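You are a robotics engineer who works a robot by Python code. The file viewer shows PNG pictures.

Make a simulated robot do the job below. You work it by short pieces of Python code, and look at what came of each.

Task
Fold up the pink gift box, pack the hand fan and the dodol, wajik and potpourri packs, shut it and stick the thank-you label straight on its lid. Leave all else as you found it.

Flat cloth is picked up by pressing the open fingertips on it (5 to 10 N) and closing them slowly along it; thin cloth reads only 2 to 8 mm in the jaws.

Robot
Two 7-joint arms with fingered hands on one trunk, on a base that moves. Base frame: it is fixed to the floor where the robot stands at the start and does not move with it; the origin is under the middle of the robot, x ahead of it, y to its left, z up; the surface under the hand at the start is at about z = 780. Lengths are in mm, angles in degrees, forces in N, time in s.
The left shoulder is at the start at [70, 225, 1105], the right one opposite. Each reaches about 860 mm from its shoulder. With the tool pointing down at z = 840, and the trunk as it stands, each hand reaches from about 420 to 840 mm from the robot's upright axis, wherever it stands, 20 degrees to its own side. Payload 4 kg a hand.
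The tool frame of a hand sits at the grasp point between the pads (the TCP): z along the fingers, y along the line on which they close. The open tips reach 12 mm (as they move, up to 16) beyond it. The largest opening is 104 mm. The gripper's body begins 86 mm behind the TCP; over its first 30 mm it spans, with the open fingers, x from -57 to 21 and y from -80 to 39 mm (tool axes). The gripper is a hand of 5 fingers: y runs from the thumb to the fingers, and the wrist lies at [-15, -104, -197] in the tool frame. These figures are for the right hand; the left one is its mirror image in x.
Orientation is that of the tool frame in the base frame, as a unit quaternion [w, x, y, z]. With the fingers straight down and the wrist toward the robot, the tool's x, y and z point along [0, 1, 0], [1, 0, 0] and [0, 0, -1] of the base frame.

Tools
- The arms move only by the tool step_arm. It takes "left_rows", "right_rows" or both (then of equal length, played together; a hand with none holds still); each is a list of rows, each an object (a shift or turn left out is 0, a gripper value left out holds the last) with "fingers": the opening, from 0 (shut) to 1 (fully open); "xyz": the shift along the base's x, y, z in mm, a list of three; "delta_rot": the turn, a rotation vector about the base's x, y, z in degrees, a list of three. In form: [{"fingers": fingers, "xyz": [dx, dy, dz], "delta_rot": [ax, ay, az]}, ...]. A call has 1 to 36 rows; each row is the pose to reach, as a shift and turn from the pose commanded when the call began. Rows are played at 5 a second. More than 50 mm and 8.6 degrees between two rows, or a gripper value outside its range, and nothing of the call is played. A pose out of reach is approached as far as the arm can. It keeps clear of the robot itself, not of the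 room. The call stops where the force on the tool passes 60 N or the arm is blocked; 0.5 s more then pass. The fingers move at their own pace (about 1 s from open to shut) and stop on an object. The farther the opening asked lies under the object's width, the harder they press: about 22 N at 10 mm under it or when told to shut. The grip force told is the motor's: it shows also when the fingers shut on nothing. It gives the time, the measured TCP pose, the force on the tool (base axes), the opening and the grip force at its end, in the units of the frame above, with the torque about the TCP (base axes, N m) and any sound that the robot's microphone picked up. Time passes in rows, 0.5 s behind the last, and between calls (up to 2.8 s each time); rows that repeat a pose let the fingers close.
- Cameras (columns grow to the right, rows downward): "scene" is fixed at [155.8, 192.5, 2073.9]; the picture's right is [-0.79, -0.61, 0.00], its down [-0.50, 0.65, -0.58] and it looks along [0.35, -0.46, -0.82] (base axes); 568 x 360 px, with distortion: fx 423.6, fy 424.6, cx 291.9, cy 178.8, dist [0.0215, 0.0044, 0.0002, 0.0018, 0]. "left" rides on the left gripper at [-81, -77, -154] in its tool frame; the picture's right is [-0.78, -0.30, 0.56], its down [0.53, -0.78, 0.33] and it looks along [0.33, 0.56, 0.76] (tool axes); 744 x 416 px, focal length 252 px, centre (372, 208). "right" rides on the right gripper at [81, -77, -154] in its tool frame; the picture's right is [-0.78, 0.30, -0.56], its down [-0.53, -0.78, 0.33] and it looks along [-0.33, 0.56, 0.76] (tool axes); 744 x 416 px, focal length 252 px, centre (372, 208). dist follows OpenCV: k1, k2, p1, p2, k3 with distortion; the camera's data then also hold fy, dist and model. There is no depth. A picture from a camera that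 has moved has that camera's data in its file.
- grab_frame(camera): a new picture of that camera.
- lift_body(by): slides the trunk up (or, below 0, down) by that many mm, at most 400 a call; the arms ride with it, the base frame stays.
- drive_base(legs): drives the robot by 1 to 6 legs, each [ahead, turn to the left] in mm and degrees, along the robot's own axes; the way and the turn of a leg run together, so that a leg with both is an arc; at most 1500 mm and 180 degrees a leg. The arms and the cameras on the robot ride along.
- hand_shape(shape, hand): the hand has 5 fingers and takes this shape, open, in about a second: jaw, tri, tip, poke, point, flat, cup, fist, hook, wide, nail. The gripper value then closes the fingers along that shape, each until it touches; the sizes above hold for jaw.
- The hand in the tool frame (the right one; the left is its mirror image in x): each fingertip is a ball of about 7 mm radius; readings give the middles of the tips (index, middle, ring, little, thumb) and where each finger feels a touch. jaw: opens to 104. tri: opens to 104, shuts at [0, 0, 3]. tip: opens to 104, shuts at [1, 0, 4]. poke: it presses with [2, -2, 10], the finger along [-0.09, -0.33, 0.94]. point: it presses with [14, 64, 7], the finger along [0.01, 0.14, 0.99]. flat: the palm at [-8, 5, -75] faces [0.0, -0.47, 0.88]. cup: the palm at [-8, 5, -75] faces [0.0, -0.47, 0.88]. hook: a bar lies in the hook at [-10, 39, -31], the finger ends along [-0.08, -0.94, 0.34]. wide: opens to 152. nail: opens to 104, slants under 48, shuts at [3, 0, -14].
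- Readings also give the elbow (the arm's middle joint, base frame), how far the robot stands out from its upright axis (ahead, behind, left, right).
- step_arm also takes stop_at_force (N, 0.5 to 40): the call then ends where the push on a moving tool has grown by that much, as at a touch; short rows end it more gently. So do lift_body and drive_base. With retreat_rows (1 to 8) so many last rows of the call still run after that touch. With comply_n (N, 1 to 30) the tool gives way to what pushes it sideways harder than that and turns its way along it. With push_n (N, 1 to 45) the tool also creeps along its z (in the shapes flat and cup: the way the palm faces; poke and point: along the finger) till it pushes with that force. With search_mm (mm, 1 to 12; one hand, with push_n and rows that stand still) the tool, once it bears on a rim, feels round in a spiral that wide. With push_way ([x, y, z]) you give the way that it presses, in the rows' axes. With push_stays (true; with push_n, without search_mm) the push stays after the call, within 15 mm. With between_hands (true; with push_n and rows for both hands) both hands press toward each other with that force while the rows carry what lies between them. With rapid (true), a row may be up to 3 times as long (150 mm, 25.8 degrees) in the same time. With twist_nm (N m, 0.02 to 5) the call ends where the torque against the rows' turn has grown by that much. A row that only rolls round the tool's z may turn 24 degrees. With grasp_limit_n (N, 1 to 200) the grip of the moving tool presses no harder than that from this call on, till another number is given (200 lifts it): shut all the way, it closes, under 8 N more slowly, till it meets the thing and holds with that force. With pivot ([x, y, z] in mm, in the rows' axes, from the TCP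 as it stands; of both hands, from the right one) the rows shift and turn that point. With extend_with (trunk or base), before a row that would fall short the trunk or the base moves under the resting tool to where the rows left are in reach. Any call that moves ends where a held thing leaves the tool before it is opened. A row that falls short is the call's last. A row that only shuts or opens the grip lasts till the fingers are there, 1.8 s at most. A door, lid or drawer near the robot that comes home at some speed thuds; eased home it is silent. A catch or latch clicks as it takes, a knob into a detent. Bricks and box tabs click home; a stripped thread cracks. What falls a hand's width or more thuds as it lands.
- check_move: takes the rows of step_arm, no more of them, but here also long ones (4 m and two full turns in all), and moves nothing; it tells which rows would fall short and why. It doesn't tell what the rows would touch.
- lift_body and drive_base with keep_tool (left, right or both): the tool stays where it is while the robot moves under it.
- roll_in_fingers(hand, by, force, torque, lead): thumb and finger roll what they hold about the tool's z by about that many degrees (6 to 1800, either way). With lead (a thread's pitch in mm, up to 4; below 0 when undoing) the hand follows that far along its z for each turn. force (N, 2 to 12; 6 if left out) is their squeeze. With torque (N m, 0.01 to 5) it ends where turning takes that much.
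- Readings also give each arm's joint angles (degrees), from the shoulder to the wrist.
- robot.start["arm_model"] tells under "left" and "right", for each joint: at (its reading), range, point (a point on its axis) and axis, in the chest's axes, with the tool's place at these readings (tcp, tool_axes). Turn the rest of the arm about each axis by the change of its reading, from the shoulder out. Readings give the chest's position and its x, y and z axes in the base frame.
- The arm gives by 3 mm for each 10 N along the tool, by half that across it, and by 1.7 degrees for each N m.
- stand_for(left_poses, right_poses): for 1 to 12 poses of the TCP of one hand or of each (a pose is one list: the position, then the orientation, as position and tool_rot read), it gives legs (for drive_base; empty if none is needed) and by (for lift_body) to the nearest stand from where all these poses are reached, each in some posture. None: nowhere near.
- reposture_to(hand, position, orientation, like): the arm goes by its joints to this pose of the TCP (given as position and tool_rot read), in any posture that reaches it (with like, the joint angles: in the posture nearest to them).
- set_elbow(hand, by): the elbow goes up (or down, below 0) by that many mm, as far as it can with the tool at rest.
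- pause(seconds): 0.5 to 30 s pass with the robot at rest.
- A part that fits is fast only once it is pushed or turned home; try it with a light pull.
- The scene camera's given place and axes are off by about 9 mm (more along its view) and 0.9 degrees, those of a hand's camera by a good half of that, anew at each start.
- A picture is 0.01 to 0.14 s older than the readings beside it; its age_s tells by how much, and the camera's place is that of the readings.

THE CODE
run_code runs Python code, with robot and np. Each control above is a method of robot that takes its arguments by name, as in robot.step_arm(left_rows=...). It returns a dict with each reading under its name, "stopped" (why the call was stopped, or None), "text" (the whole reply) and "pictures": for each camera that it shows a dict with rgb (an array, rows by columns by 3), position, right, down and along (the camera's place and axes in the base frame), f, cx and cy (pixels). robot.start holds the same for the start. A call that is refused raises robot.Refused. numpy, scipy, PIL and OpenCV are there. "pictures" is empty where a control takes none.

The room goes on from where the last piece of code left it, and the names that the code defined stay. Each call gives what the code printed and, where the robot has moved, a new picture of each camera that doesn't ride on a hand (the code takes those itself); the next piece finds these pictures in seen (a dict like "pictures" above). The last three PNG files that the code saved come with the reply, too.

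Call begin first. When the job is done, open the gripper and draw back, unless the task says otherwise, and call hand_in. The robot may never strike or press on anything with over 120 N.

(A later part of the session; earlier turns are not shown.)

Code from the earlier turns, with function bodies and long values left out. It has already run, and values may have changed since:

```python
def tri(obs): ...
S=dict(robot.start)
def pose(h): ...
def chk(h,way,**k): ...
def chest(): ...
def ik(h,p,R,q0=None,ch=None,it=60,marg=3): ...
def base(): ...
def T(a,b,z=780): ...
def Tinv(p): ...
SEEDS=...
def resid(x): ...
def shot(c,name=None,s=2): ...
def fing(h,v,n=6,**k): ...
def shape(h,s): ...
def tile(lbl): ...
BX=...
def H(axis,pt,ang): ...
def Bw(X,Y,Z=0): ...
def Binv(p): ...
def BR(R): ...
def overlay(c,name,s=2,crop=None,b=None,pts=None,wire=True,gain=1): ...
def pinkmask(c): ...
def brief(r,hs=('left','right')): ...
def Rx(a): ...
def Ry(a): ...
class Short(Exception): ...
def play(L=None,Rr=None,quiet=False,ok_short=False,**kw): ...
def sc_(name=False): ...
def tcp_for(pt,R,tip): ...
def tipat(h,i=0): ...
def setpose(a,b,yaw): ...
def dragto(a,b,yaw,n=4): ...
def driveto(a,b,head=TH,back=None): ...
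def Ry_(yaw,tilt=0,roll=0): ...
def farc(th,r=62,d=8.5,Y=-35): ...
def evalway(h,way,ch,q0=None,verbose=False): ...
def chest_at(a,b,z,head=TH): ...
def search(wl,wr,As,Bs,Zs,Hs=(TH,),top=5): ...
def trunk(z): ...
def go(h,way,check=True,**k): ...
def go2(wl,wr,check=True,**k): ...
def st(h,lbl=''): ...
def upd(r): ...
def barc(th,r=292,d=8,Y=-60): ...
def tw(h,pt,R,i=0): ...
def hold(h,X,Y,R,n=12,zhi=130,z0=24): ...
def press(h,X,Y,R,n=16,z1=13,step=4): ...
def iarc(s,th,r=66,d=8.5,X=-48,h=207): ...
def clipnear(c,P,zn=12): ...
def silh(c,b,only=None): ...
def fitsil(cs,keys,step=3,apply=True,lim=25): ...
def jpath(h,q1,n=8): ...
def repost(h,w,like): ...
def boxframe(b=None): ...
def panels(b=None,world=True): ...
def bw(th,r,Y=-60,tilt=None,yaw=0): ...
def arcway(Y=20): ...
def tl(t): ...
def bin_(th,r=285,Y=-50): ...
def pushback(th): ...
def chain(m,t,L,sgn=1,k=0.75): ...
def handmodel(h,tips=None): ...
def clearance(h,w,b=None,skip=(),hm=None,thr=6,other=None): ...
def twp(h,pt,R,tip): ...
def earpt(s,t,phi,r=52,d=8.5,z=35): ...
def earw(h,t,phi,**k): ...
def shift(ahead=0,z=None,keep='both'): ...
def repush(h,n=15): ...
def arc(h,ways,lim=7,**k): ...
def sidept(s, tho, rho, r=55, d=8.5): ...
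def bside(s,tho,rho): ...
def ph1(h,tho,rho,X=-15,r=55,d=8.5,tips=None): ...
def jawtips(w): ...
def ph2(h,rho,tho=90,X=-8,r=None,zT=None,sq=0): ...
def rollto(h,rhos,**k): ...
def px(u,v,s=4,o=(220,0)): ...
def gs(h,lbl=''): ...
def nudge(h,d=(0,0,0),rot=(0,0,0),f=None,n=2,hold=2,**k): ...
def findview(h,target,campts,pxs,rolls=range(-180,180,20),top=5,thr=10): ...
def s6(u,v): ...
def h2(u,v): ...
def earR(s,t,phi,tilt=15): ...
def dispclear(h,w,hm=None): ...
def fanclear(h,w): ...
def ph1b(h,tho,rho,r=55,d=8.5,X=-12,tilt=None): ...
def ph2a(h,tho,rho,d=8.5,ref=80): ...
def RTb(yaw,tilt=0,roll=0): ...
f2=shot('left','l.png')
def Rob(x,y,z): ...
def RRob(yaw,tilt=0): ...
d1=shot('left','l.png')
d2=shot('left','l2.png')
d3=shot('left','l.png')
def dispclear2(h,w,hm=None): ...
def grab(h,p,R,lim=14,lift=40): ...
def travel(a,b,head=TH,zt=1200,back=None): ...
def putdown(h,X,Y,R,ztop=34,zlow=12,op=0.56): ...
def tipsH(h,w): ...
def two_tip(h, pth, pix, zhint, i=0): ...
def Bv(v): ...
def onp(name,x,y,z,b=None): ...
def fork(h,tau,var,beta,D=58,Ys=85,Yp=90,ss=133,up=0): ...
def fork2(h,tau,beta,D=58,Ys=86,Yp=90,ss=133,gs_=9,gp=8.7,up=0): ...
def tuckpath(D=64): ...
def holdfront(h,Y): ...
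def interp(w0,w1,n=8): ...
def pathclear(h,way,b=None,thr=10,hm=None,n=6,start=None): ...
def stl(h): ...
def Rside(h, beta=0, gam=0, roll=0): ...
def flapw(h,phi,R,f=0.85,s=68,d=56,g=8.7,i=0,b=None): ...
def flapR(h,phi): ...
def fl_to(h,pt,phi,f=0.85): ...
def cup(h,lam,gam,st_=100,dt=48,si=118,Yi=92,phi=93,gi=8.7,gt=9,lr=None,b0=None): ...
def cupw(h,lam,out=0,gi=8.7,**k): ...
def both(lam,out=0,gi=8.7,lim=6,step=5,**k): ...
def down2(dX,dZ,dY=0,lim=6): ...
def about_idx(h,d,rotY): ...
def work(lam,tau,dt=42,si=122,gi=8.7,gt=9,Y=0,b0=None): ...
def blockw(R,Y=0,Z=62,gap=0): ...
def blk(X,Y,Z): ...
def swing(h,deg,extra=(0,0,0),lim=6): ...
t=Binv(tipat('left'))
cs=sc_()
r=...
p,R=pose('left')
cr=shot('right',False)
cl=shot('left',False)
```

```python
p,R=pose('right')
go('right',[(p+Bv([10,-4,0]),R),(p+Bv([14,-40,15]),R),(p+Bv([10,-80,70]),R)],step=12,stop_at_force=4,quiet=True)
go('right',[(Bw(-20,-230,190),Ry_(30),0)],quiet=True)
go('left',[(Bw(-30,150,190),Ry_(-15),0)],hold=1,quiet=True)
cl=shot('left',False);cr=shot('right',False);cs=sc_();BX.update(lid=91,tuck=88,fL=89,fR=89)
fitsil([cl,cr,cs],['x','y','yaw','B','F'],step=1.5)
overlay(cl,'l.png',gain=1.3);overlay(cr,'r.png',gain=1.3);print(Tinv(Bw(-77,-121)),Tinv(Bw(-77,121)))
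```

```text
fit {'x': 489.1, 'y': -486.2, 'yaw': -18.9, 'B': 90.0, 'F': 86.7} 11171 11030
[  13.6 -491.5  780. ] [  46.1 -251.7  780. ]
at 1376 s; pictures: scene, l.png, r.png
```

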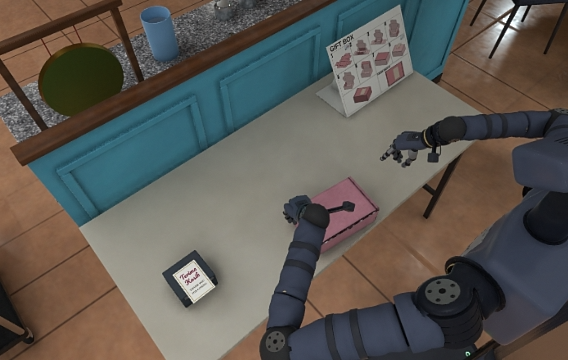

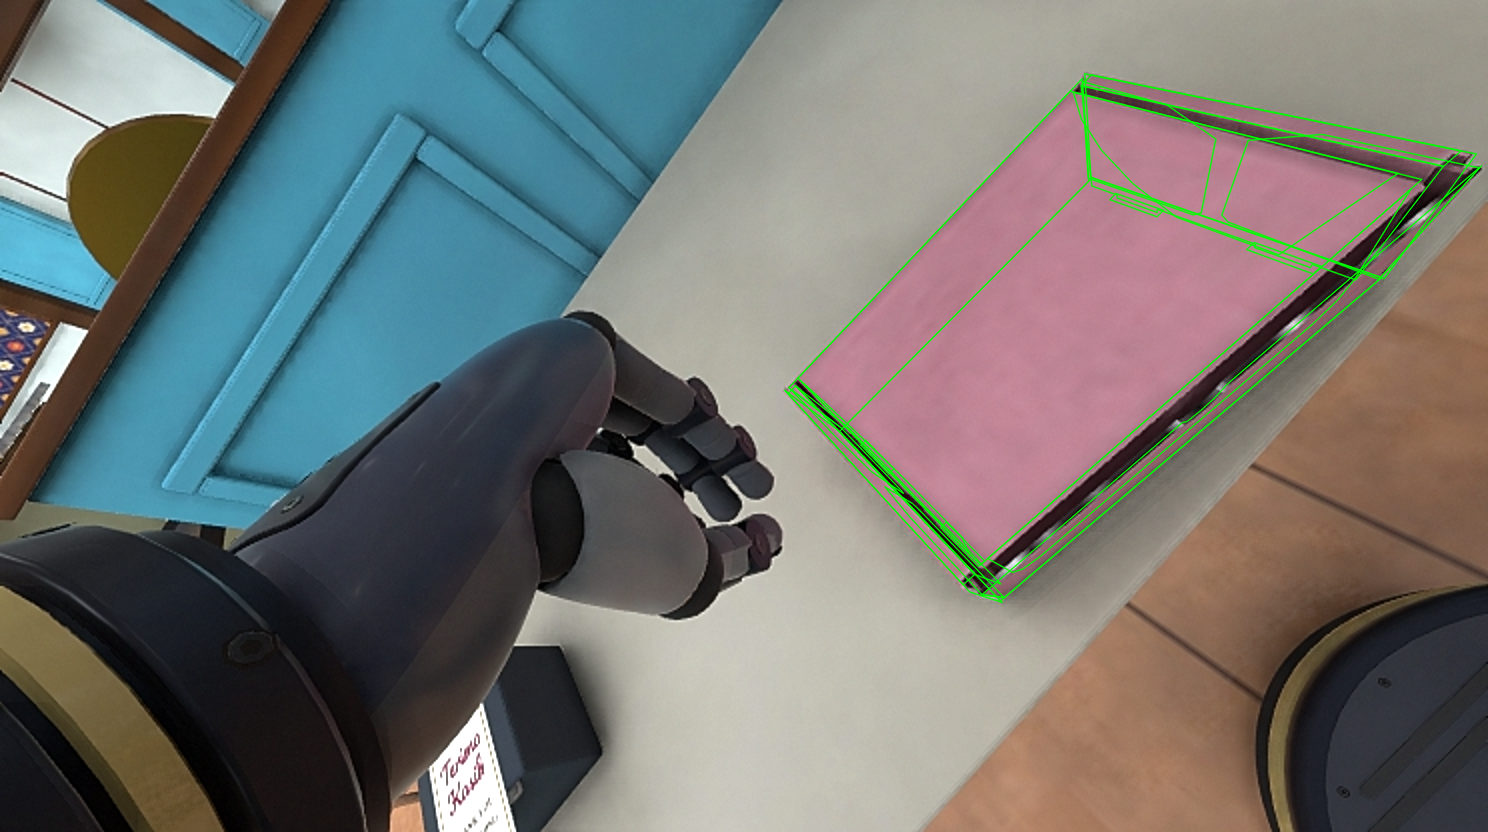

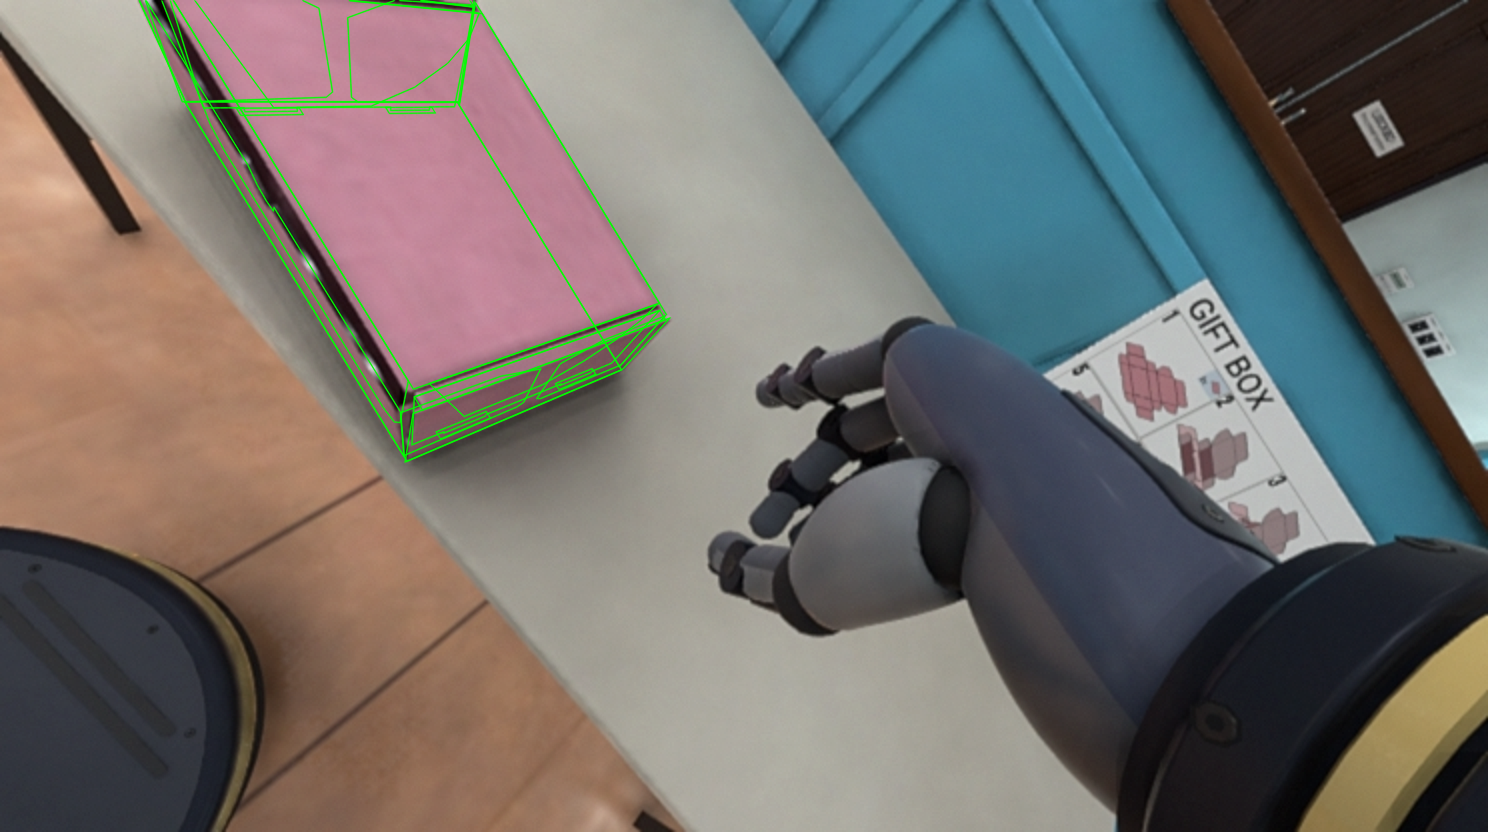

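```python
print(S['right_fingertips'])
fing('right',1.0,n=3,quiet=True);fing('right',0,n=7,quiet=True);print(S['right_fingertips'])
Rq=Ry_(4,40)
w1=(Bw(-112,-85,120),Rq);w2=(Bw(-108,-85,50),Rq);w3=(Bw(-92,-85,50),Rq)
print(pathclear('right',[(Bw(-70,-150,170),Ry_(15,25)),w1,w2,w3],thr=5))
print(chk('right',[(Bw(-70,-150,170),Ry_(15,25)),w1,w2,w3,(Bw(-50,-85,50),Rq)])[:300])
```

```text
[[6.5, 55.9, 4.6], [-10.8, 2.9, 4.2], [-27.5, 3.4, 1.4], [-43.4, 42.9, -12.6], [0.6, -14.7, 3.1]]
[[7.7, 1.5, 3.8], [-10.9, 4.8, 2.6], [-26.9, 4.0, 0.1], [-43.5, 5.0, -12.4], [-1.4, 1.8, -0.5]]
3 0 mid/F:4 midT/F:4
3 1 mid/F:1 midT/F:1 ring/F:4 ringT/F:4
3 2 mid/F:-1 midT/F:-1 ring/F:1 ringT/F:1 ring/eFR:3 ringT/eFR:3
3 3 mid/F:-4 midT/F:-4 ring/F:-2 ringT/F:-2 ring/eFR:1 ringT/eFR:1 mid/tuck:5 midT/tuck:5 ring/oR:5 ringT/oR:5
3 4 mid/F:-7 midT/F:-7 ring/F:-4 ringT/F:-4 ring/eFR:-1 ringT/eFR:-1 mid/tuck:2 midT/tuck:2 ring/oR:3 ringT/oR:3 ring/iR:3 ringT/iR:3 idxT/F:3 mid/lid:5 thbT/F:5
3 5 mid/F:-9 midT/F:-9 ring/F:-7 ringT/F:-7 ring/eFR:-3 ringT/eFR:-3 mid/tuck:-1 midT/tuck:-1 ring/iR:1 ringT/iR:1 idxT/F:1 ring/oR:1 ringT/oR:1 mid/lid:2 thbT/F:2 ring/sR:3 idx/F:3 ring/tuck:3 ringT/tuck:3 lit/eFR:4 litT/eFR:4 lit/F:4 litT/F:4 lit/oR:4 litT/oR:4 ring/lid:5
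6
every row is in reach
right fingertips at the last pose, as now bent (base frame): [[421.0, -543.0, 829.0], [418.0, -562.0, 831.0], [411.0, -577.0, 833.0], [400.0, -591.0, 843.0], [416.0, -552.0, 832.0]]
at 1388 s; pictures: scene
```

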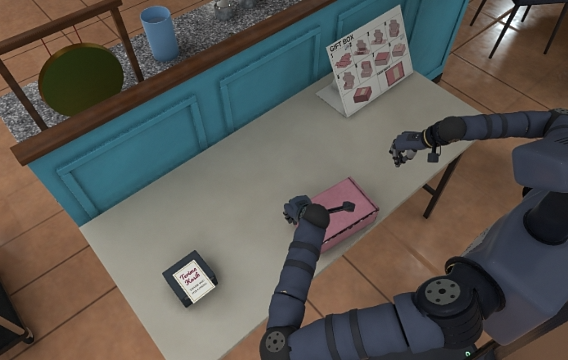

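```python
Rq=Ry_(4,42)
go('right',[(Bw(-70,-150,170),Ry_(15,25)),(Bw(-116,-70,125),Rq)],quiet=True)
go('right',[(Bw(-113,-70,52),Rq)],step=15,stop_at_force=3,quiet=True);gs('right')
r=go('right',[(Bw(-62,-66,52),Rq)],step=4,stop_at_force=5,quiet=True);gs('right')
p,R=pose('right')
go('right',[(p+Bv([-15,0,0]),R),(p+Bv([-15,-10,80]),R),(Bw(0,-200,190),Ry_(30))],step=15,quiet=True,hold=1)
cl=shot('left',False);cr=shot('right',False);cs=sc_()
BX['x']+=24;BX['y']+=-8;BX['yaw']+=6
fitsil([cl,cr,cs],['x','y','yaw'],step=4);fitsil([cl,cr,cs],['x','y','yaw','B','F'],step=1.5)
overlay(cl,'l.png',gain=1.3);print(Tinv(Bw(-77,-121)),Tinv(Bw(-77,121)))
```

```text
[-109.   -67.5   52.9] w 0.0 g 21.4 F [ 0.6 -0.4  0. ] M [-0.  0.  0.] []
 [-62.3 -65.9  51.2] w 0.0 g 22.3 F [-1.5 -0.3  0.7] M [-0.1 -0.  -0. ] []
fit {'x': 516.9, 'y': -491.9, 'yaw': -10.8} 13073 10493
fit {'x': 516.9, 'y': -491.9, 'yaw': -10.8, 'B': 90.0, 'F': 86.7} 10493 10493
[  58.4 -503.6  780. ] [  56.9 -261.7  780. ]
at 1401 s; pictures: scene, l.png
```

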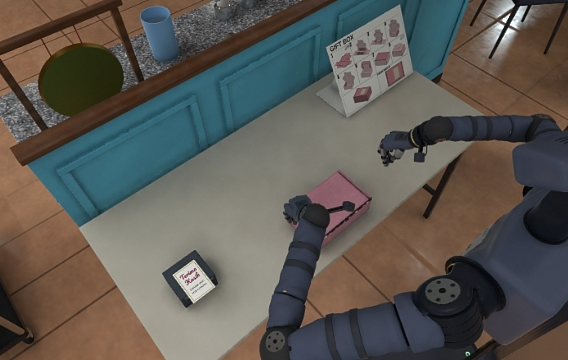

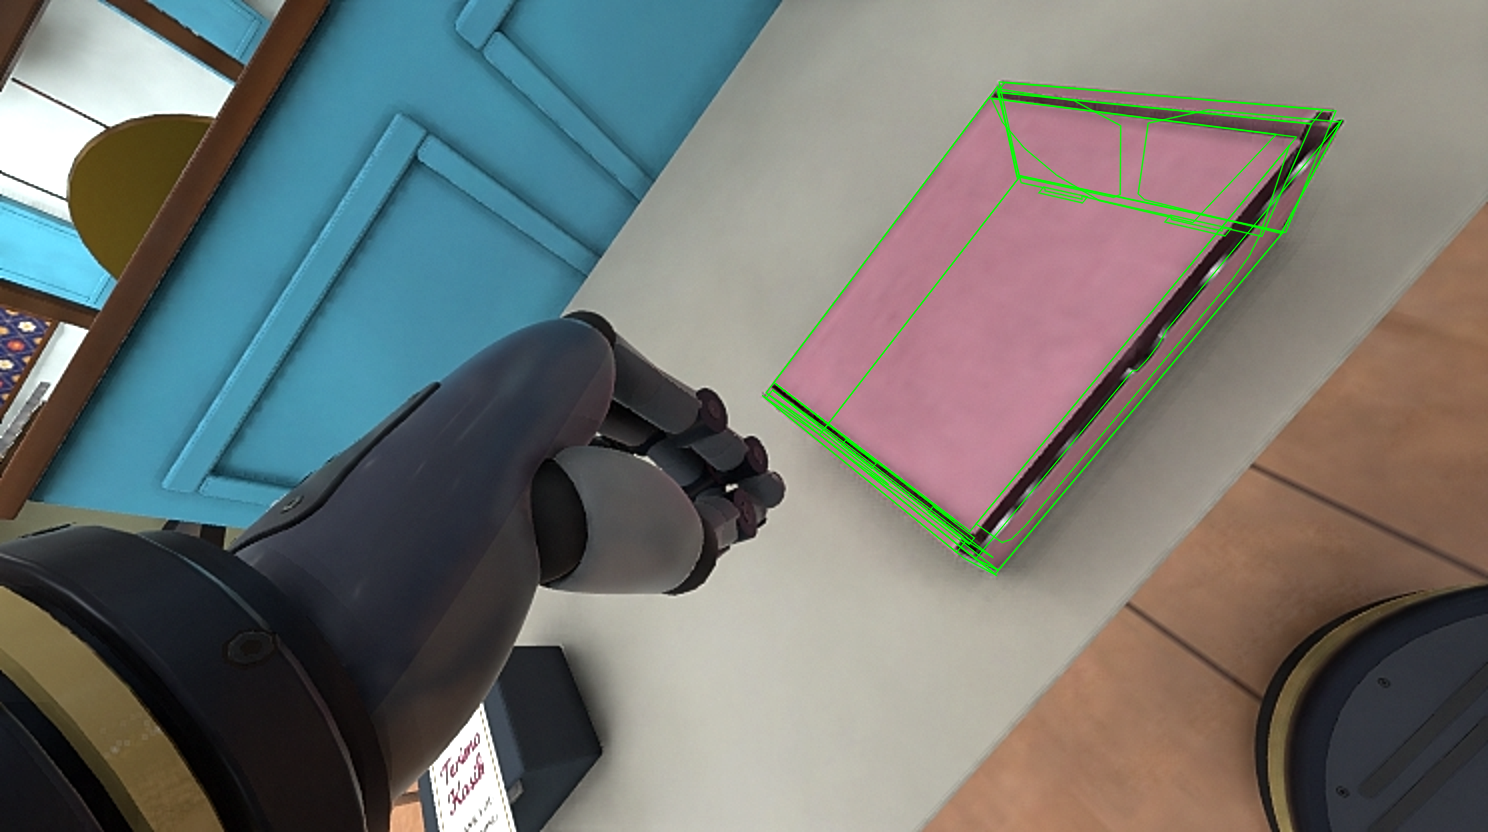

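```python
for h in ('left','right'):
    sg=1 if h=='left' else -1
    R=Ry_(-sg*50)
    tp=np.array(S[h+'_fingertips'][0])
    go(h,[(Bw(0,sg*118,125)-R@tp,R)],quiet=True)
    r=go(h,[(Bw(0,sg*118,100)-R@tp,R)],step=10,quiet=True,stop_at_force=3)
    r=go(h,[(Bw(0,sg*118,88)-R@tp,R)],step=2,quiet=True,stop_at_force=3);stl(h)
    for i in range(3):
        nudge(h,(0,0,-1.2),n=1)
        if S[h+'_wrist_force'][2]>7: break
    stl(h)
    p,R=pose(h);go(h,[(p+[0,0,12],R)],step=4,quiet=True);gs(h)
    go(h,[(Bw(-10,sg*230,190),Ry_(-sg*25))],quiet=True)
```

```text
t=1405.0 stop=stopped in row 5 (left hand): the force on the tool changed by as much as was asked; the commanded pose now li
 l B=[  3.2 126.4  99.1] F(B)=[-0.4 -0.1  0.9] w=0.0 g=22.2 touch=None q=[56, 46, -76, 94, 68, -43, -3]
idx [ -0.7 117.4  94.9] thb [  3.9 125.1  98.6] F [-0.4 -0.1  0.9] []
 [  3.7 126.7  98.9] w 0.0 g 22.3 F [ 0.4 -0.   2.2] M [-0.  0. -0.] []
 [  2.  127.4 100.6] w 0.0 g 21.5 F [-0.9 -0.1  3.1] M [-0.  0.  0.] []
 [  4.5 124.9  99.1] w 0.0 g 22.4 F [3.1 0.5 6.5] M [-0.1  0.   0. ] []
idx [  3.5 118.7  94.3] thb [  7.6 124.6  98.3] F [3.1 0.5 6.5] []
 [  3.9 127.4 107.8] w 0.0 g 21.8 F [ 0.1  0.  -0.4] M [ 0. -0. -0.] []
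t=1415.2 stop=stopped in row 5 (right hand): the force on the tool changed by as much as was asked; the commanded pose now l
 r B=[   3.6 -122.1   98.5] F(B)=[ 0.2 -0.5  0.2] w=0.0 g=21.7 touch=None q=[48, 36, -64, 92, 59, -52, -3]
idx [  -0.2 -116.1   94.1] thb [   7.1 -121.3   98.4] F [ 0.2 -0.5  0.2] []
 [   3.9 -122.    98.4] w 0.0 g 22.0 F [-0.5 -0.5  2.3] M [ 0.  -0.  -0.1] []
 [   4.1 -121.9   98.2] w 0.0 g 22.5 F [-0.3 -1.5  4.1] M [ 0.  0. -0.] []
 [   4.1 -121.9   98.2] w 0.0 g 22.6 F [1.6 0.3 5.9] M [ 0. -0. -0.] []
idx [  -0.5 -116.4   94.6] thb [   7.6 -121.1   98.1] F [1.6 0.3 5.9] []
 [   1.9 -122.9  106.5] w 0.0 g 21.9 F [-0.5  0.8  0.2] M [-0. -0.  0.] []
at 1419 s; pictures: scene
```

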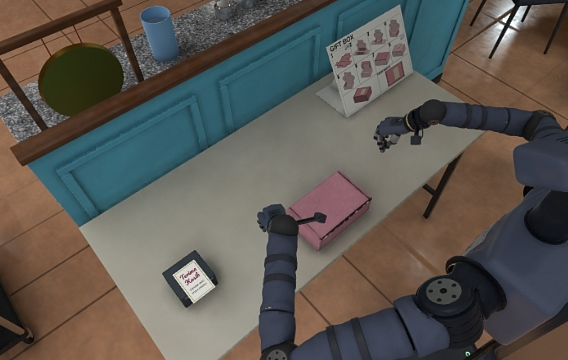

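```python
TL=70
wpick=[(T(120,109,872),RTb(0,TL)),(T(164,109,855),RTb(0,TL)),(T(130,109,920),RTb(0,TL))]
wplace=[(Bw(-45,0,170),Ry_(0,TL)),(Bw(-39,0,119),Ry_(0,TL)),(Bw(-90,0,125),Ry_(0,TL))]
hm=handmodel('left',jawtips(25))
for w in wpick: print(clearance('left',w,hm=hm,thr=40))
for w in wplace: print(clearance('left',w,hm=hm,thr=15))
wpress=[(Bw(50,0,150),Ry_(75,10)),(Bw(50,0,97),Ry_(75,10))]
import itertools
def evalbest(h,way,ch):
    best=(-999,0,None)
    for s in SEEDS:
        q,e,_=ik(h,way[0][0],way[0][1],q0=s,ch=ch,it=50)
        if e>1: continue
        m=evalway(h,way,ch,q0=q)
        if m[0]>best[0]: best=(m[0],m[1],q.round())
    return best
for a,b,z in itertools.product((-520,-470,-420),(-400,-330),(1080,1180)):
    ch=chest_at(a,b,z)
    print(a,b,z,[ (round(x[0]),None if x[2] is None else x[2].tolist()) for x in (evalbest('left',wpick,ch),evalbest('left',wplace,ch))],round(evalway('right',wpress,ch)[0]))
```

```text
wrist/table:8 cam/table:27


thb/lid:2 thbT/lid:2 thb/tuck:4 thbT/tuck:4 thb/F:5 thbT/F:11

-520 -400 1080 [(42, [9.0, 59.0, -18.0, 80.0, 60.0, 28.0, 1.0]), (32, [49.0, 22.0, -74.0, 109.0, -52.0, -76.0, 83.0])] 9
-520 -400 1180 [(19, [17.0, 17.0, 35.0, 61.0, 124.0, -44.0, -116.0]), (40, [37.0, 19.0, -73.0, 97.0, -67.0, -70.0, 95.0])] -4
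-520 -330 1080 [(50, [6.0, 51.0, -12.0, 90.0, 71.0, 22.0, -21.0]), (32, [48.0, 9.0, -74.0, 100.0, -55.0, -77.0, 81.0])] 14
-520 -330 1180 [(34, [10.0, 46.0, -24.0, 73.0, 56.0, 36.0, -6.0]), (30, [42.0, 9.0, -80.0, 88.0, -65.0, -76.0, 95.0])] 5
-470 -400 1080 [(51, [-3.0, 36.0, 20.0, 89.0, -24.0, 19.0, 62.0]), (25, [42.0, 22.0, -72.0, 117.0, -57.0, -79.0, 77.0])] 35
-470 -400 1180 [(34, [3.0, 56.0, -23.0, 72.0, 56.0, 44.0, 4.0]), (39, [30.0, 20.0, -71.0, 105.0, -72.0, -72.0, 90.0])] 29
-470 -330 1080 [(41, [-3.0, 27.0, 19.0, 99.0, -44.0, 13.0, 74.0]), (30, [36.0, 7.0, -67.0, 108.0, 116.0, 74.0, -109.0])] 38
-470 -330 1180 [(46, [-1.0, 51.0, -21.0, 83.0, 63.0, 39.0, -12.0]), (32, [36.0, 10.0, -79.0, 96.0, -69.0, -79.0, 90.0])] 33
-420 -400 1080 [(43, [-12.0, 33.0, 27.0, 96.0, -27.0, 20.0, 67.0]), (19, [42.0, 23.0, -79.0, 125.0, -59.0, -87.0, 75.0])] 47
-420 -400 1180 [(44, [-8.0, 63.0, -24.0, 80.0, 66.0, 51.0, -2.0]), (32, [28.0, 23.0, -77.0, 112.0, -74.0, -79.0, 88.0])] 46
-420 -330 1080 [(33, [-11.0, 22.0, 26.0, 107.0, -55.0, 17.0, 85.0]), (29, [30.0, 6.0, -70.0, 115.0, 112.0, 77.0, -114.0])] 52
-420 -330 1180 [(46, [-10.0, 59.0, -23.0, 91.0, 72.0, 48.0, -17.0]), (29, [31.0, 11.0, -80.0, 103.0, -74.0, -82.0, 85.0])] 50
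at 1419 s; pictures: none, as the robot has not moved
```

```python
obs={'backR':[(d1,(938/2,144/2)),(d3,(823/2,429/2))],
     'backL':[(d1,(861/2,242/2)),(d3,(810/2,573/2))],
     'frontR':[(d1,(1121/2,192/2)),(d2,(804/2,300/2)),(d3,(1070/2,415/2)),(f2,(881/2,300/2))],
     'frontL':[(d1,(1013/2,315/2)),(d2,(830/2,409/2)),(d3,(1082/2,606/2)),(f2,(755/2,388/2))]}
obs['backR'].append((f2,(797/2,175/2)));obs['backL'].append((f2,(701/2,254/2)))
LB={}
for k,o in obs.items():
    X,res=tri(o);LB[k]=X;print(k,Tinv(X),res)
a0,b0,_=Tinv([*base()[:2],0])
tr=interp(wpick[2],(T(60,-120,960),RTb(0,TL)),4)+interp((T(60,-120,960),RTb(0,TL)),wplace[0],4)
for z in (1130,1180):
    print(z,evalway('left',wpick+tr+wplace,chest_at(a0,b0,z,base()[2]),q0=[-8,63,-24,80,66,51,-2],verbose=(z==1180)))
```

```text
backR [266.8  71.8 855.1] [0.4 1.4 1.1]
backL [266.6 147.7 855.6] [1.2 1.  0.7]
frontR [151.8  72.2 855.8] [0.8 1.1 0.8 0.6]
frontL [152.6 147.8 855. ] [0.6 0.7 0.8 0.7]
1130 (np.float64(8.71862653247112), np.float64(808.5116913071188))
[ -8.7  63.4 -23.7  79.3  66.5  51.6  -1. ] 0.1 [-483.6  495.1  244.2]
[  4.3  57.  -29.5  68.6  59.   48.6   4.1] 0.2 [-447.1  474.6  213.8]
[-12.6  68.5 -17.7  86.5  72.7  47.4  -4.5] 0.0 [-487.2  508.4  272.2]
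[-20.4  67.8 -12.7  99.4  80.8  47.2 -18.8] 0.0 [-504.8  507.6  272.3]
[-24.   64.6 -10.9 110.4  86.7  46.6 -32.7] 0.0 [-519.2  500.4  259.7]
[-24.2  59.4 -12.4 119.6  91.1  45.8 -46.8] 0.0 [-530.8  486.   235.6]
[-22.2  52.8 -17.1 127.   94.4  45.4 -61.1] 0.2 [-538.   463.5  203.9]
[-13.8  41.7 -26.5 127.6  96.2  44.1 -75.6] 0.0 [-521.8  416.6  150.5]
[ -7.7  30.6 -34.7 125.3  95.7  44.4 -86.6] 0.0 [-502.1  361.8  110.5]
[ -3.1  20.  -41.6 120.4  93.   45.8 -93.4] 0.2 [-482.1  304.    85.1]
[  0.8  10.  -47.1 113.1  89.1  48.  -96.5] 0.2 [-462.7  246.5   72.8]
[  0.8  10.  -47.1 113.1  89.1  48.  -96.5] 0.2 [-462.7  246.5   72.8]
[  1.3  11.2 -48.6 104.   81.6  50.4 -84.1] 0.1 [-459.9  252.6   73.8]
[ -4.9  13.2 -51.5 110.7  78.4  53.2 -86.3] 0.0 [-496.1  264.    75.4]
1180 (np.float64(16.42151004515685), np.float64(852.7727537106114))
at 1419 s; pictures: none, as the robot has not moved
```

```python
go('left',[(Bw(-40,330,220),Ry_(-10))],quiet=True)
shape('left','tri');print(S['left_fingertips'])
fing('left',0.25,n=5,quiet=True);print(S['left_fingertips'],S['left_grip_width'])
fing('left',0.0,n=5,quiet=True,grasp_limit_n=8);print(S['left_fingertips'],S['left_grip_width'],S.get('left_touch'))
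fing('left',0.25,n=5,quiet=True)
print(S['left_joint angles'],Binv(pose('right')[0]))
wp0=(T(70,105,900),RTb(0,TL))
for s in ([-8,63,-24,80,66,51,-2],):
    q,e,_=ik('left',*wp0,q0=s,ch=chest_at(a0,b0,1269,base()[2]));print(q,e);print(jpath('left',q))
print(chk('left',[(T(70,105,980),RTb(0,35)),wp0])[:400])
```

```text
[[-8.5, 53.8, 4.6], [9.0, 57.1, 5.0], [25.2, -8.7, -52.5], [35.7, -8.7, -56.6], [-0.4, -55.7, 3.5]]
[[-8.9, 20.0, 5.1], [8.9, 20.4, 4.5], [25.4, -7.1, -55.1], [37.1, -8.7, -60.9], [0.2, -21.3, 3.0]] 26.7
[[-8.1, 2.3, 4.3], [8.9, 2.4, 2.8], [25.4, -6.7, -62.5], [35.3, -7.4, -68.1], [0.1, -4.0, 1.5]] 0.0 None
[54.6, 79.7, -64.3, 115.3, 61.3, -51.4, 33.1] [  -9.8 -230.9  191.1]
[-12.4  58.8 -27.   73.2  62.   60.9   1.3] 0.002786661704342134
[[-23.6 317.1 218. ]
 [ 11.9 298.3 205.2]
 [ 39.2 293.1 195.2]
 [ 56.  304.1 185.7]
 [ 59.1 331.6 175. ]
 [ 44.8 373.1 162.6]
 [  9.9 424.2 149.8]
 [-47.2 478.3 139.6]]
every row is in reach
left fingertips at the last pose, as now bent (base frame): [[559.0, -13.0, 917.0], [563.0, 5.0, 917.0], [502.0, 33.0, 912.0], [498.0, 45.0, 913.0], [546.0, -1.0, 879.0]]
at 1428 s; pictures: scene
```

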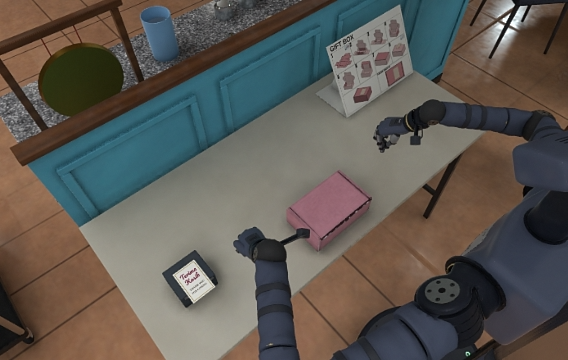

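```python
pl,Rl=pose('left');pr,Rr=pose('right')
shift(z=1175)
print(Binv(pose('left')[0]),Binv(pose('right')[0]))
wp0=(T(70,110,915),RTb(0,TL))
q,e,_=ik('left',*wp0,q0=[-8,63,-24,80,66,51,-2]);print(q,e);print(jpath('left',q))
repost('left',wp0,q)
cl=shot('left',False);overlay(cl,'l.png',wire=False,pts=np.array(list(LB.values())));
```

```text
trunk None 1177.1
[-42.2 329.5 222.8] [  -9.8 -229.8  191.7]
[-34.9  77.7 -10.7  94.1  81.5  61.8  -7.4] 0.009553539781208202
[[-23.2 316.4 219.8]
 [  2.8 294.7 196.6]
 [ 22.3 289.  179.8]
 [ 34.1 301.3 167.2]
 [ 35.2 331.1 157.4]
 [ 22.7 375.3 150.6]
 [ -5.9 428.1 148.5]
 [-51.  482.8 153.6]]
Traceback (most recent call last):
  File "code213", line 7, in <module>
    repost('left',wp0,q)
    ~~~~~~^^^^^^^^^^^^^^
  File "code65", line 8, in repost
    r=upd(robot.reposture_to(hand=h,position=[float(x) for x in w[0]],orientation=R2q(w[1]),like=[float(x) for x in like]));brief(r,[h])
          ~~~~~~~~~~~~~~~~~~^^^^^^^^^^^^^^^^^^^^^^^^^^^^^^^^^^^^^^^^^^^^^^^^^^^^^^^^^^^^^^^^^^^^^^^^^^^^^^^^^^^^^^^^^^^^^^
Refused: it found no way there; nothing moved
at 1430 s; pictures: scene
```

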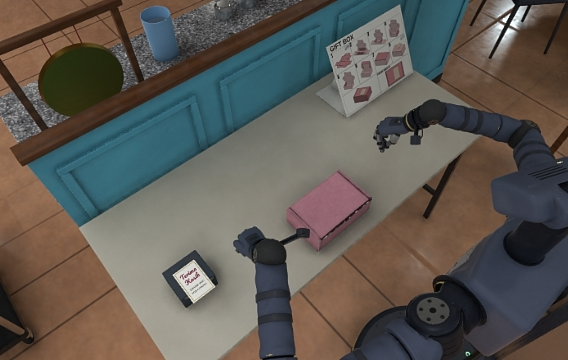

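```python
wq=(T(90,20,990),RTb(0,TL))
way=interp(pose('left'),wq,8)+interp(wq,wp0,3)
print(evalway('left',way,chest(),q0=S['left_joint angles'],verbose=True))
print(chk('left',[wq,wp0])[:300])
for s in ([10,46,-24,73,56,36,-6],[-3,36,20,89,-24,19,62],[17,17,35,61,124,-44,-116],[-12,33,27,96,-27,20,67]):
    q,e,pts=ik('left',*wp0,q0=s);print(q,round(e,1),Tinv(pts[3]))
```

```text
[ 62.3  86.9 -60.8 121.3  65.6 -51.8  33.6] 0.1 [-438.5  532.2  389.3]
[ 58.6  92.7 -63.6 125.   53.2 -39.   43.4] 0.3 [-467.3  534.4  403.3]
[ 57.2  96.8 -69.5 127.3  30.  -28.9  63. ] 0.0 [-487.7  534.1  414.2]
[ 61.9  98.9 -81.3 128.1  -3.8 -25.5  92. ] 0.0 [-500.7  533.4  414.7]
[ 69.   99.4 -95.1 127.2 -35.9 -29.4 118.6] 0.0 [-506.7  533.2  407.7]
[  71.7   98.3 -104.6  124.8  -57.9  -38.9  136.4] 0.0 [-502.6  533.7  401.2]
[  70.7   95.4 -110.2  121.   -70.7  -51.6  146.3] 0.0 [-487.9  534.5  394.7]
[  68.6   91.  -114.1  115.9  -77.6  -65.2  152. ] 0.1 [-465.7  534.2  385.1]
[  66.6   90.3 -116.3  109.4  -81.8  -68.1  159.1] 0.0 [-462.7  534.   382.5]
[  64.4   88.6 -118.4  102.1  -84.5  -71.8  165.7] 0.0 [-455.1  533.3  377.5]
[ 20.1  86.5 -76.1  95.5 -86.7 -73.2 169. ] 6.1 [-455.9  532.   361.9]
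(np.float64(-6.136410770668349), np.float64(1141.9415384985018))
every row is in reach
left fingertips at the last pose, as now bent (base frame): [[558.0, -7.0, 932.0], [561.0, 11.0, 932.0], [501.0, 39.0, 927.0], [496.0, 51.0, 929.0], [545.0, 5.0, 894.0]]
[-37.6  67.3   2.1  94.1  70.1  51.1  -4.1] 0.1 [-404.3  124.  1064.7]
[-19.8  27.3  32.2  94.1 -22.   30.5  59.1] 0.0 [-425.5  -19.7  900.2]
[-10.2  15.7  43.4  94.1 126.6 -40.2 -99.5] 0.3 [-385.2  -78.8  865.4]
[-18.7  25.8  33.6  94.1 -26.8  31.2  62.6] 0.1 [-421.7  -27.3  894.9]
at 1430 s; pictures: scene
```

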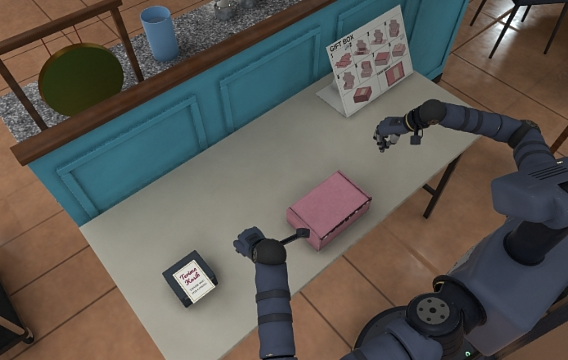

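```python
done=False
for w in ((T(110,-30,1010),RTb(0,55)),(T(130,0,1000),RTb(10,60)),(T(130,40,1000),RTb(0,70))):
    for s in ([5,60,-20,100,75,35,-10],[-15,40,15,105,20,25,30]):
        q,e,pts=ik('left',*w,q0=s);print(q,round(e,1),Tinv(pts[3]),jpath('left',q)[:,2].min())
        if e>1 or q[5]<0: continue
        try: repost('left',w,q);done=True;break
        except robot.Refused as ex: print(ex)
    if done: break
```

```text
[-35.   74.3  13.3 127.7 138.6  35.2 -70.7] 0.1 [-375.8  137.9 1096.2] 213.84572922427196
t=1433.9 stop=
 l B=[-21.6 351.7 229.8] F(B)=[-0.2  0.3 -0.4] w=24.5 g=0.1 touch=None q=[-37, 76, 14, 128, 138, 36, -69]
at 1434 s; pictures: scene
```

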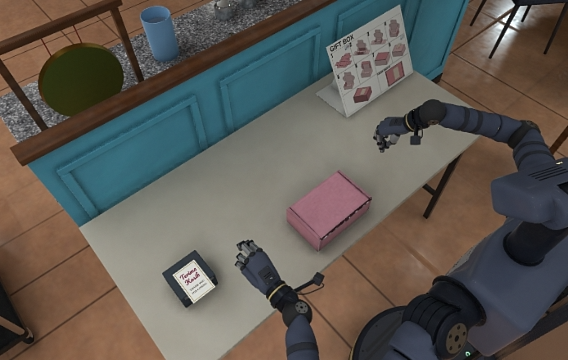

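```python
wp1=(T(110,110,872),RTb(0,TL))
print(pathclear('left',[wp0,wp1],thr=10,hm=handmodel('left',jawtips(25))))
go('left',[wp0],hold=1)
go('left',[wp1],step=10,hold=1,stop_at_force=4)
cl=shot('left',False);lab1=cl;overlay(cl,'l.png',wire=False,pts=np.array(list(LB.values())),gain=1.3);
print(Tinv(S['left_elbow']),Tinv(cl['position']))
```

```text
0
t=1435.7 stop=
 l B=[-59.9 493.7 135.2] F(B)=[0.2 0.4 0. ] w=24.5 g=0.1 touch=None q=[-37, 63, 6, 94, 64, 47, -1]
t=1438.4 stop=
 l B=[-25.8 491.3  91.4] F(B)=[ 1.1 -0.9 -0.5] w=24.5 g=0.1 touch=None q=[-18, 58, -8, 82, 57, 46, 2]
[-376.6   97.3 1001.2] [-62.1  27.5 853.4]
at 1438 s; pictures: scene, l.png
```

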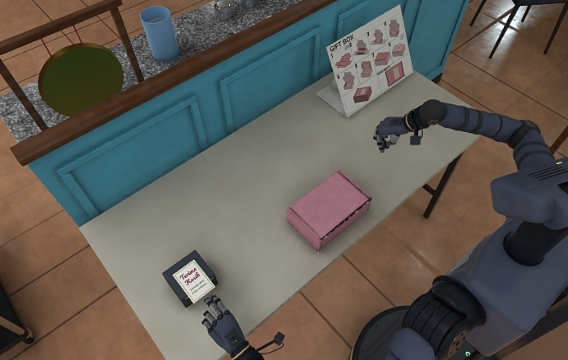

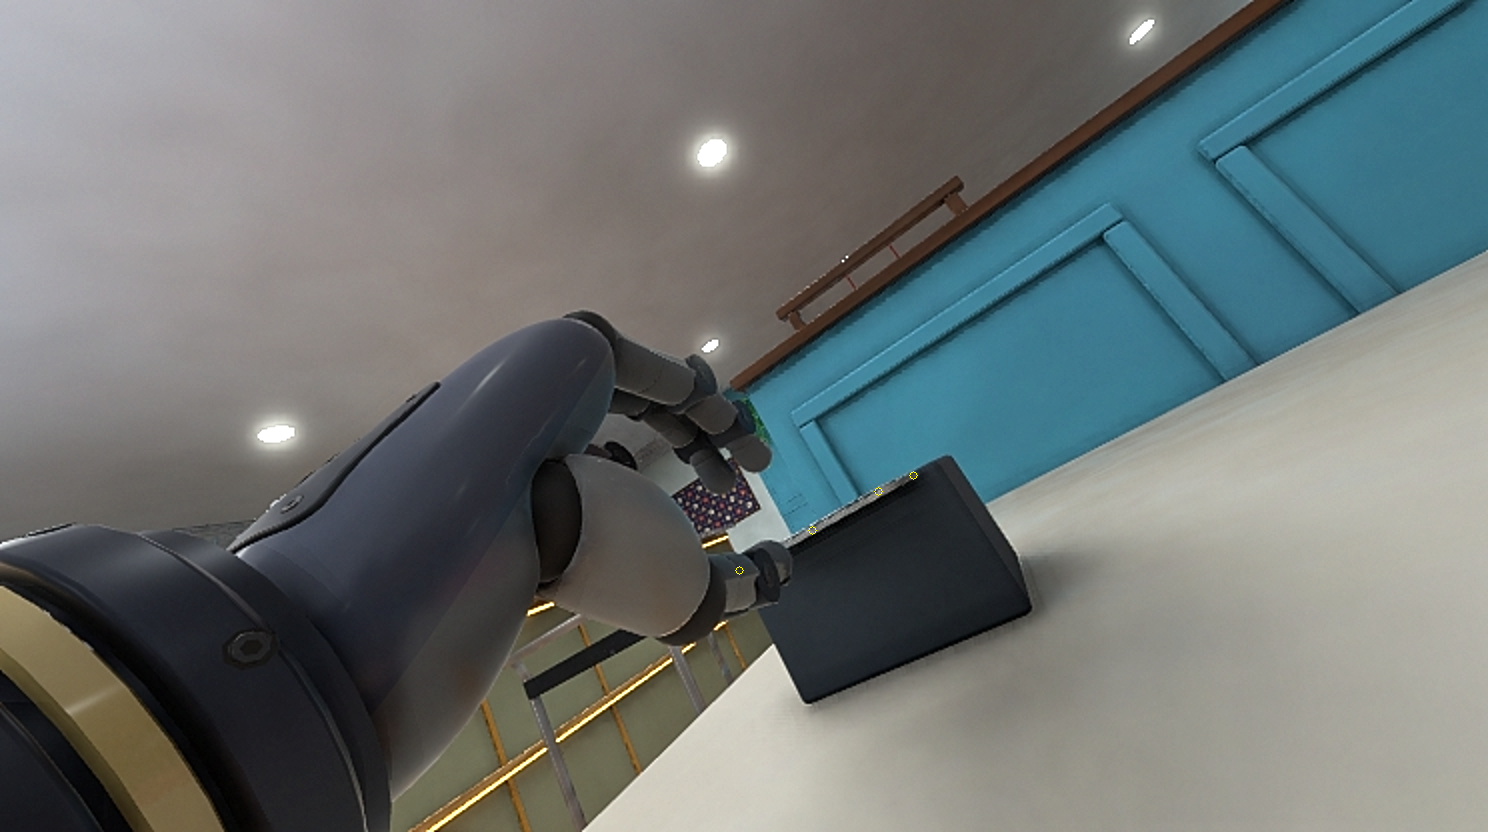

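```python
RLb=RTb(0,TL)
print(clearance('left',(T(162,110,857),RLb),thr=15,hm=handmodel('left',jawtips(25))))
r=go('left',[(T(135,110,858),RLb)],step=6,stop_at_force=3,quiet=True)
r=go('left',[(T(162,110,857),RLb)],step=4,stop_at_force=3,quiet=True,hold=2);print(r['stopped'])
print([Tinv(tipat('left',i)) for i in (0,1,4)],S['left_wrist_force'],S.get('left_touch'))
cl=shot('left',False);overlay(cl,'l.png',wire=False,pts=np.array(list(LB.values())),gain=1.3,s=5,crop=(280,150,580,370));
```

```text
wrist/table:10
None
[array([171.6, 100.2, 875. ]), array([171.5, 118.5, 873.9]), array([157., 111., 836.])] [0.3, -0.5, 0.1] None
at 1442 s; pictures: scene, l.png
```

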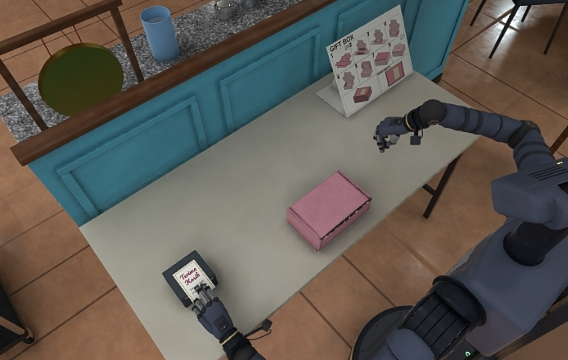

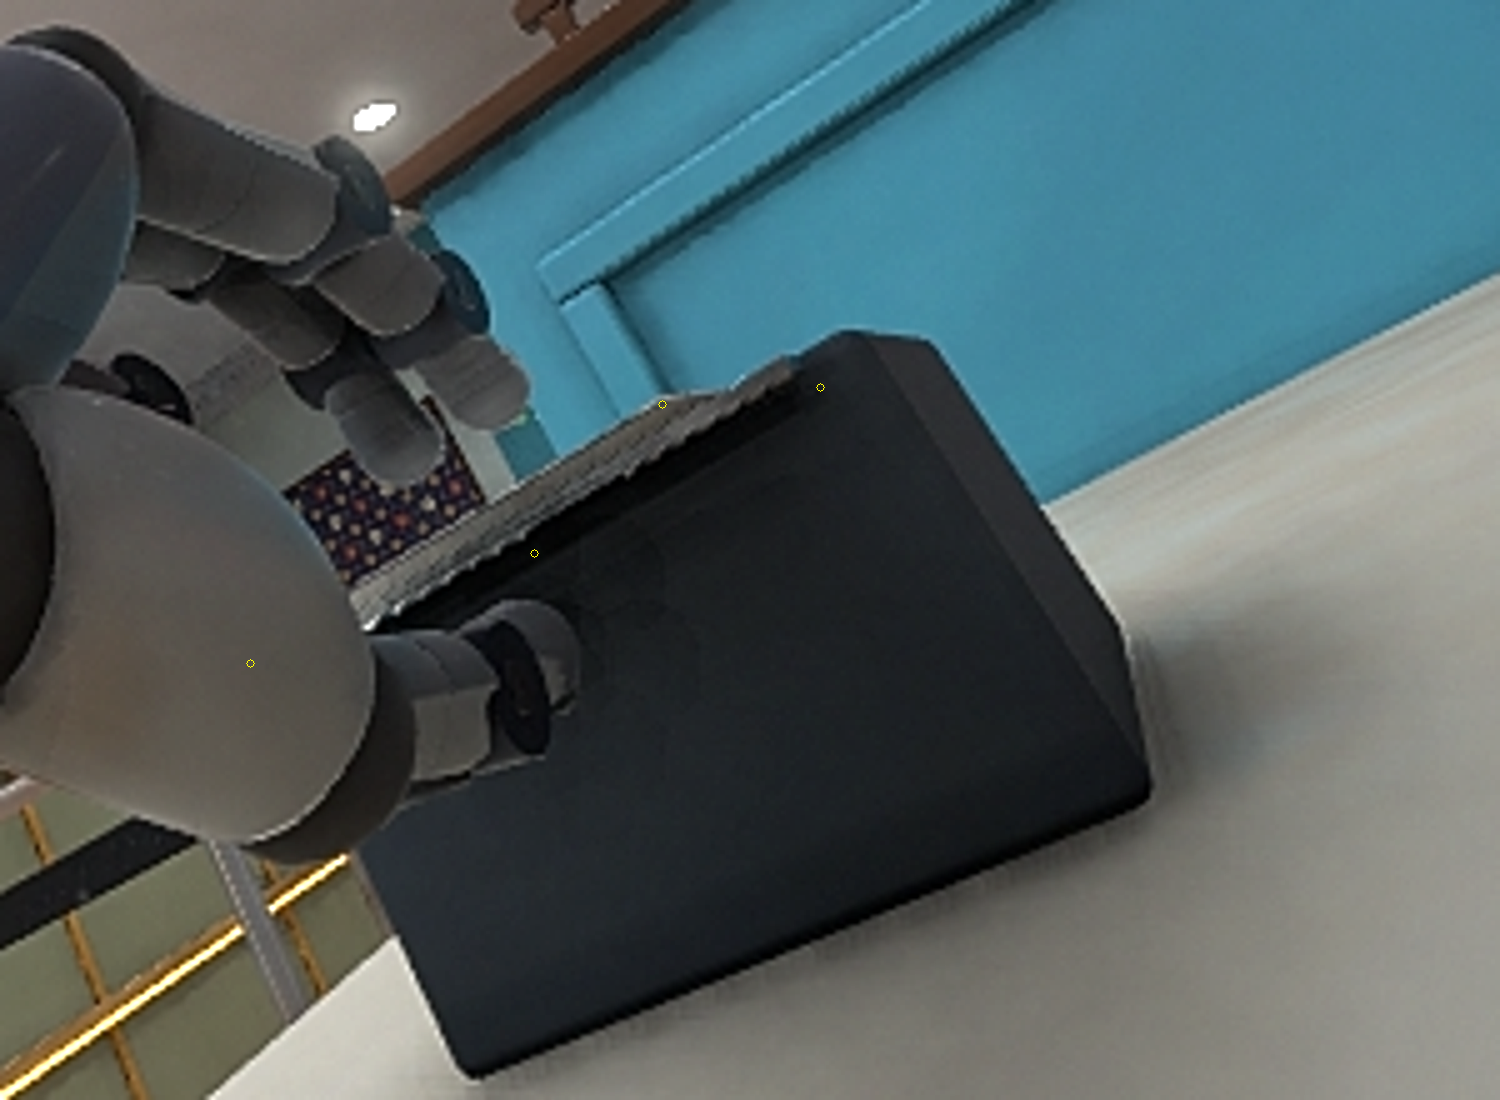

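```python
nudge('left',(1.5,0,1.0),n=1,hold=1)
fing('left',0.1,n=4,quiet=True,grasp_limit_n=7)
r=fing('left',0.0,n=8,grasp_limit_n=7)
print([Tinv(tipat('left',i)) for i in (0,1,4)],S['left_fingertips'])
cl=shot('left',False);overlay(cl,'l.png',wire=False,pts=np.array(list(LB.values())),gain=1.3,s=5,crop=(280,150,580,370));
cs=sc_();overlay(cs,'s.png',wire=False,s=10,crop=(150,240,240,330));
```

```text
[ 30.7 491.4  78. ] w 24.5 g 0.1 F [0.8 0.2 0.1] M [ 0. -0. -0.] []
t=1446.6 stop=
 l B=[ 30.4 491.7  78.3] F(B)=[-0.1 -0.6  0.3] w=0.0 g=6.9 touch=[[-8.0, -0.3, 6.1], [8.0, 0.1, 6.1], None, None, [-0.1, -2.8, -0.2]] q=[-1, 53, -18, 71, 50, 44, 7]
[array([167.4, 101.7, 862.2]), array([167.2, 118.4, 860.3]), array([161.2, 109.1, 850.2])] [[-8.0, 5.5, 3.8], [8.7, 3.6, 4.2], [24.7, -6.2, -64.4], [37.2, -6.1, -70.6], [-0.7, -7.9, 2.0]]
at 1447 s; pictures: scene, l.png, s.png
```

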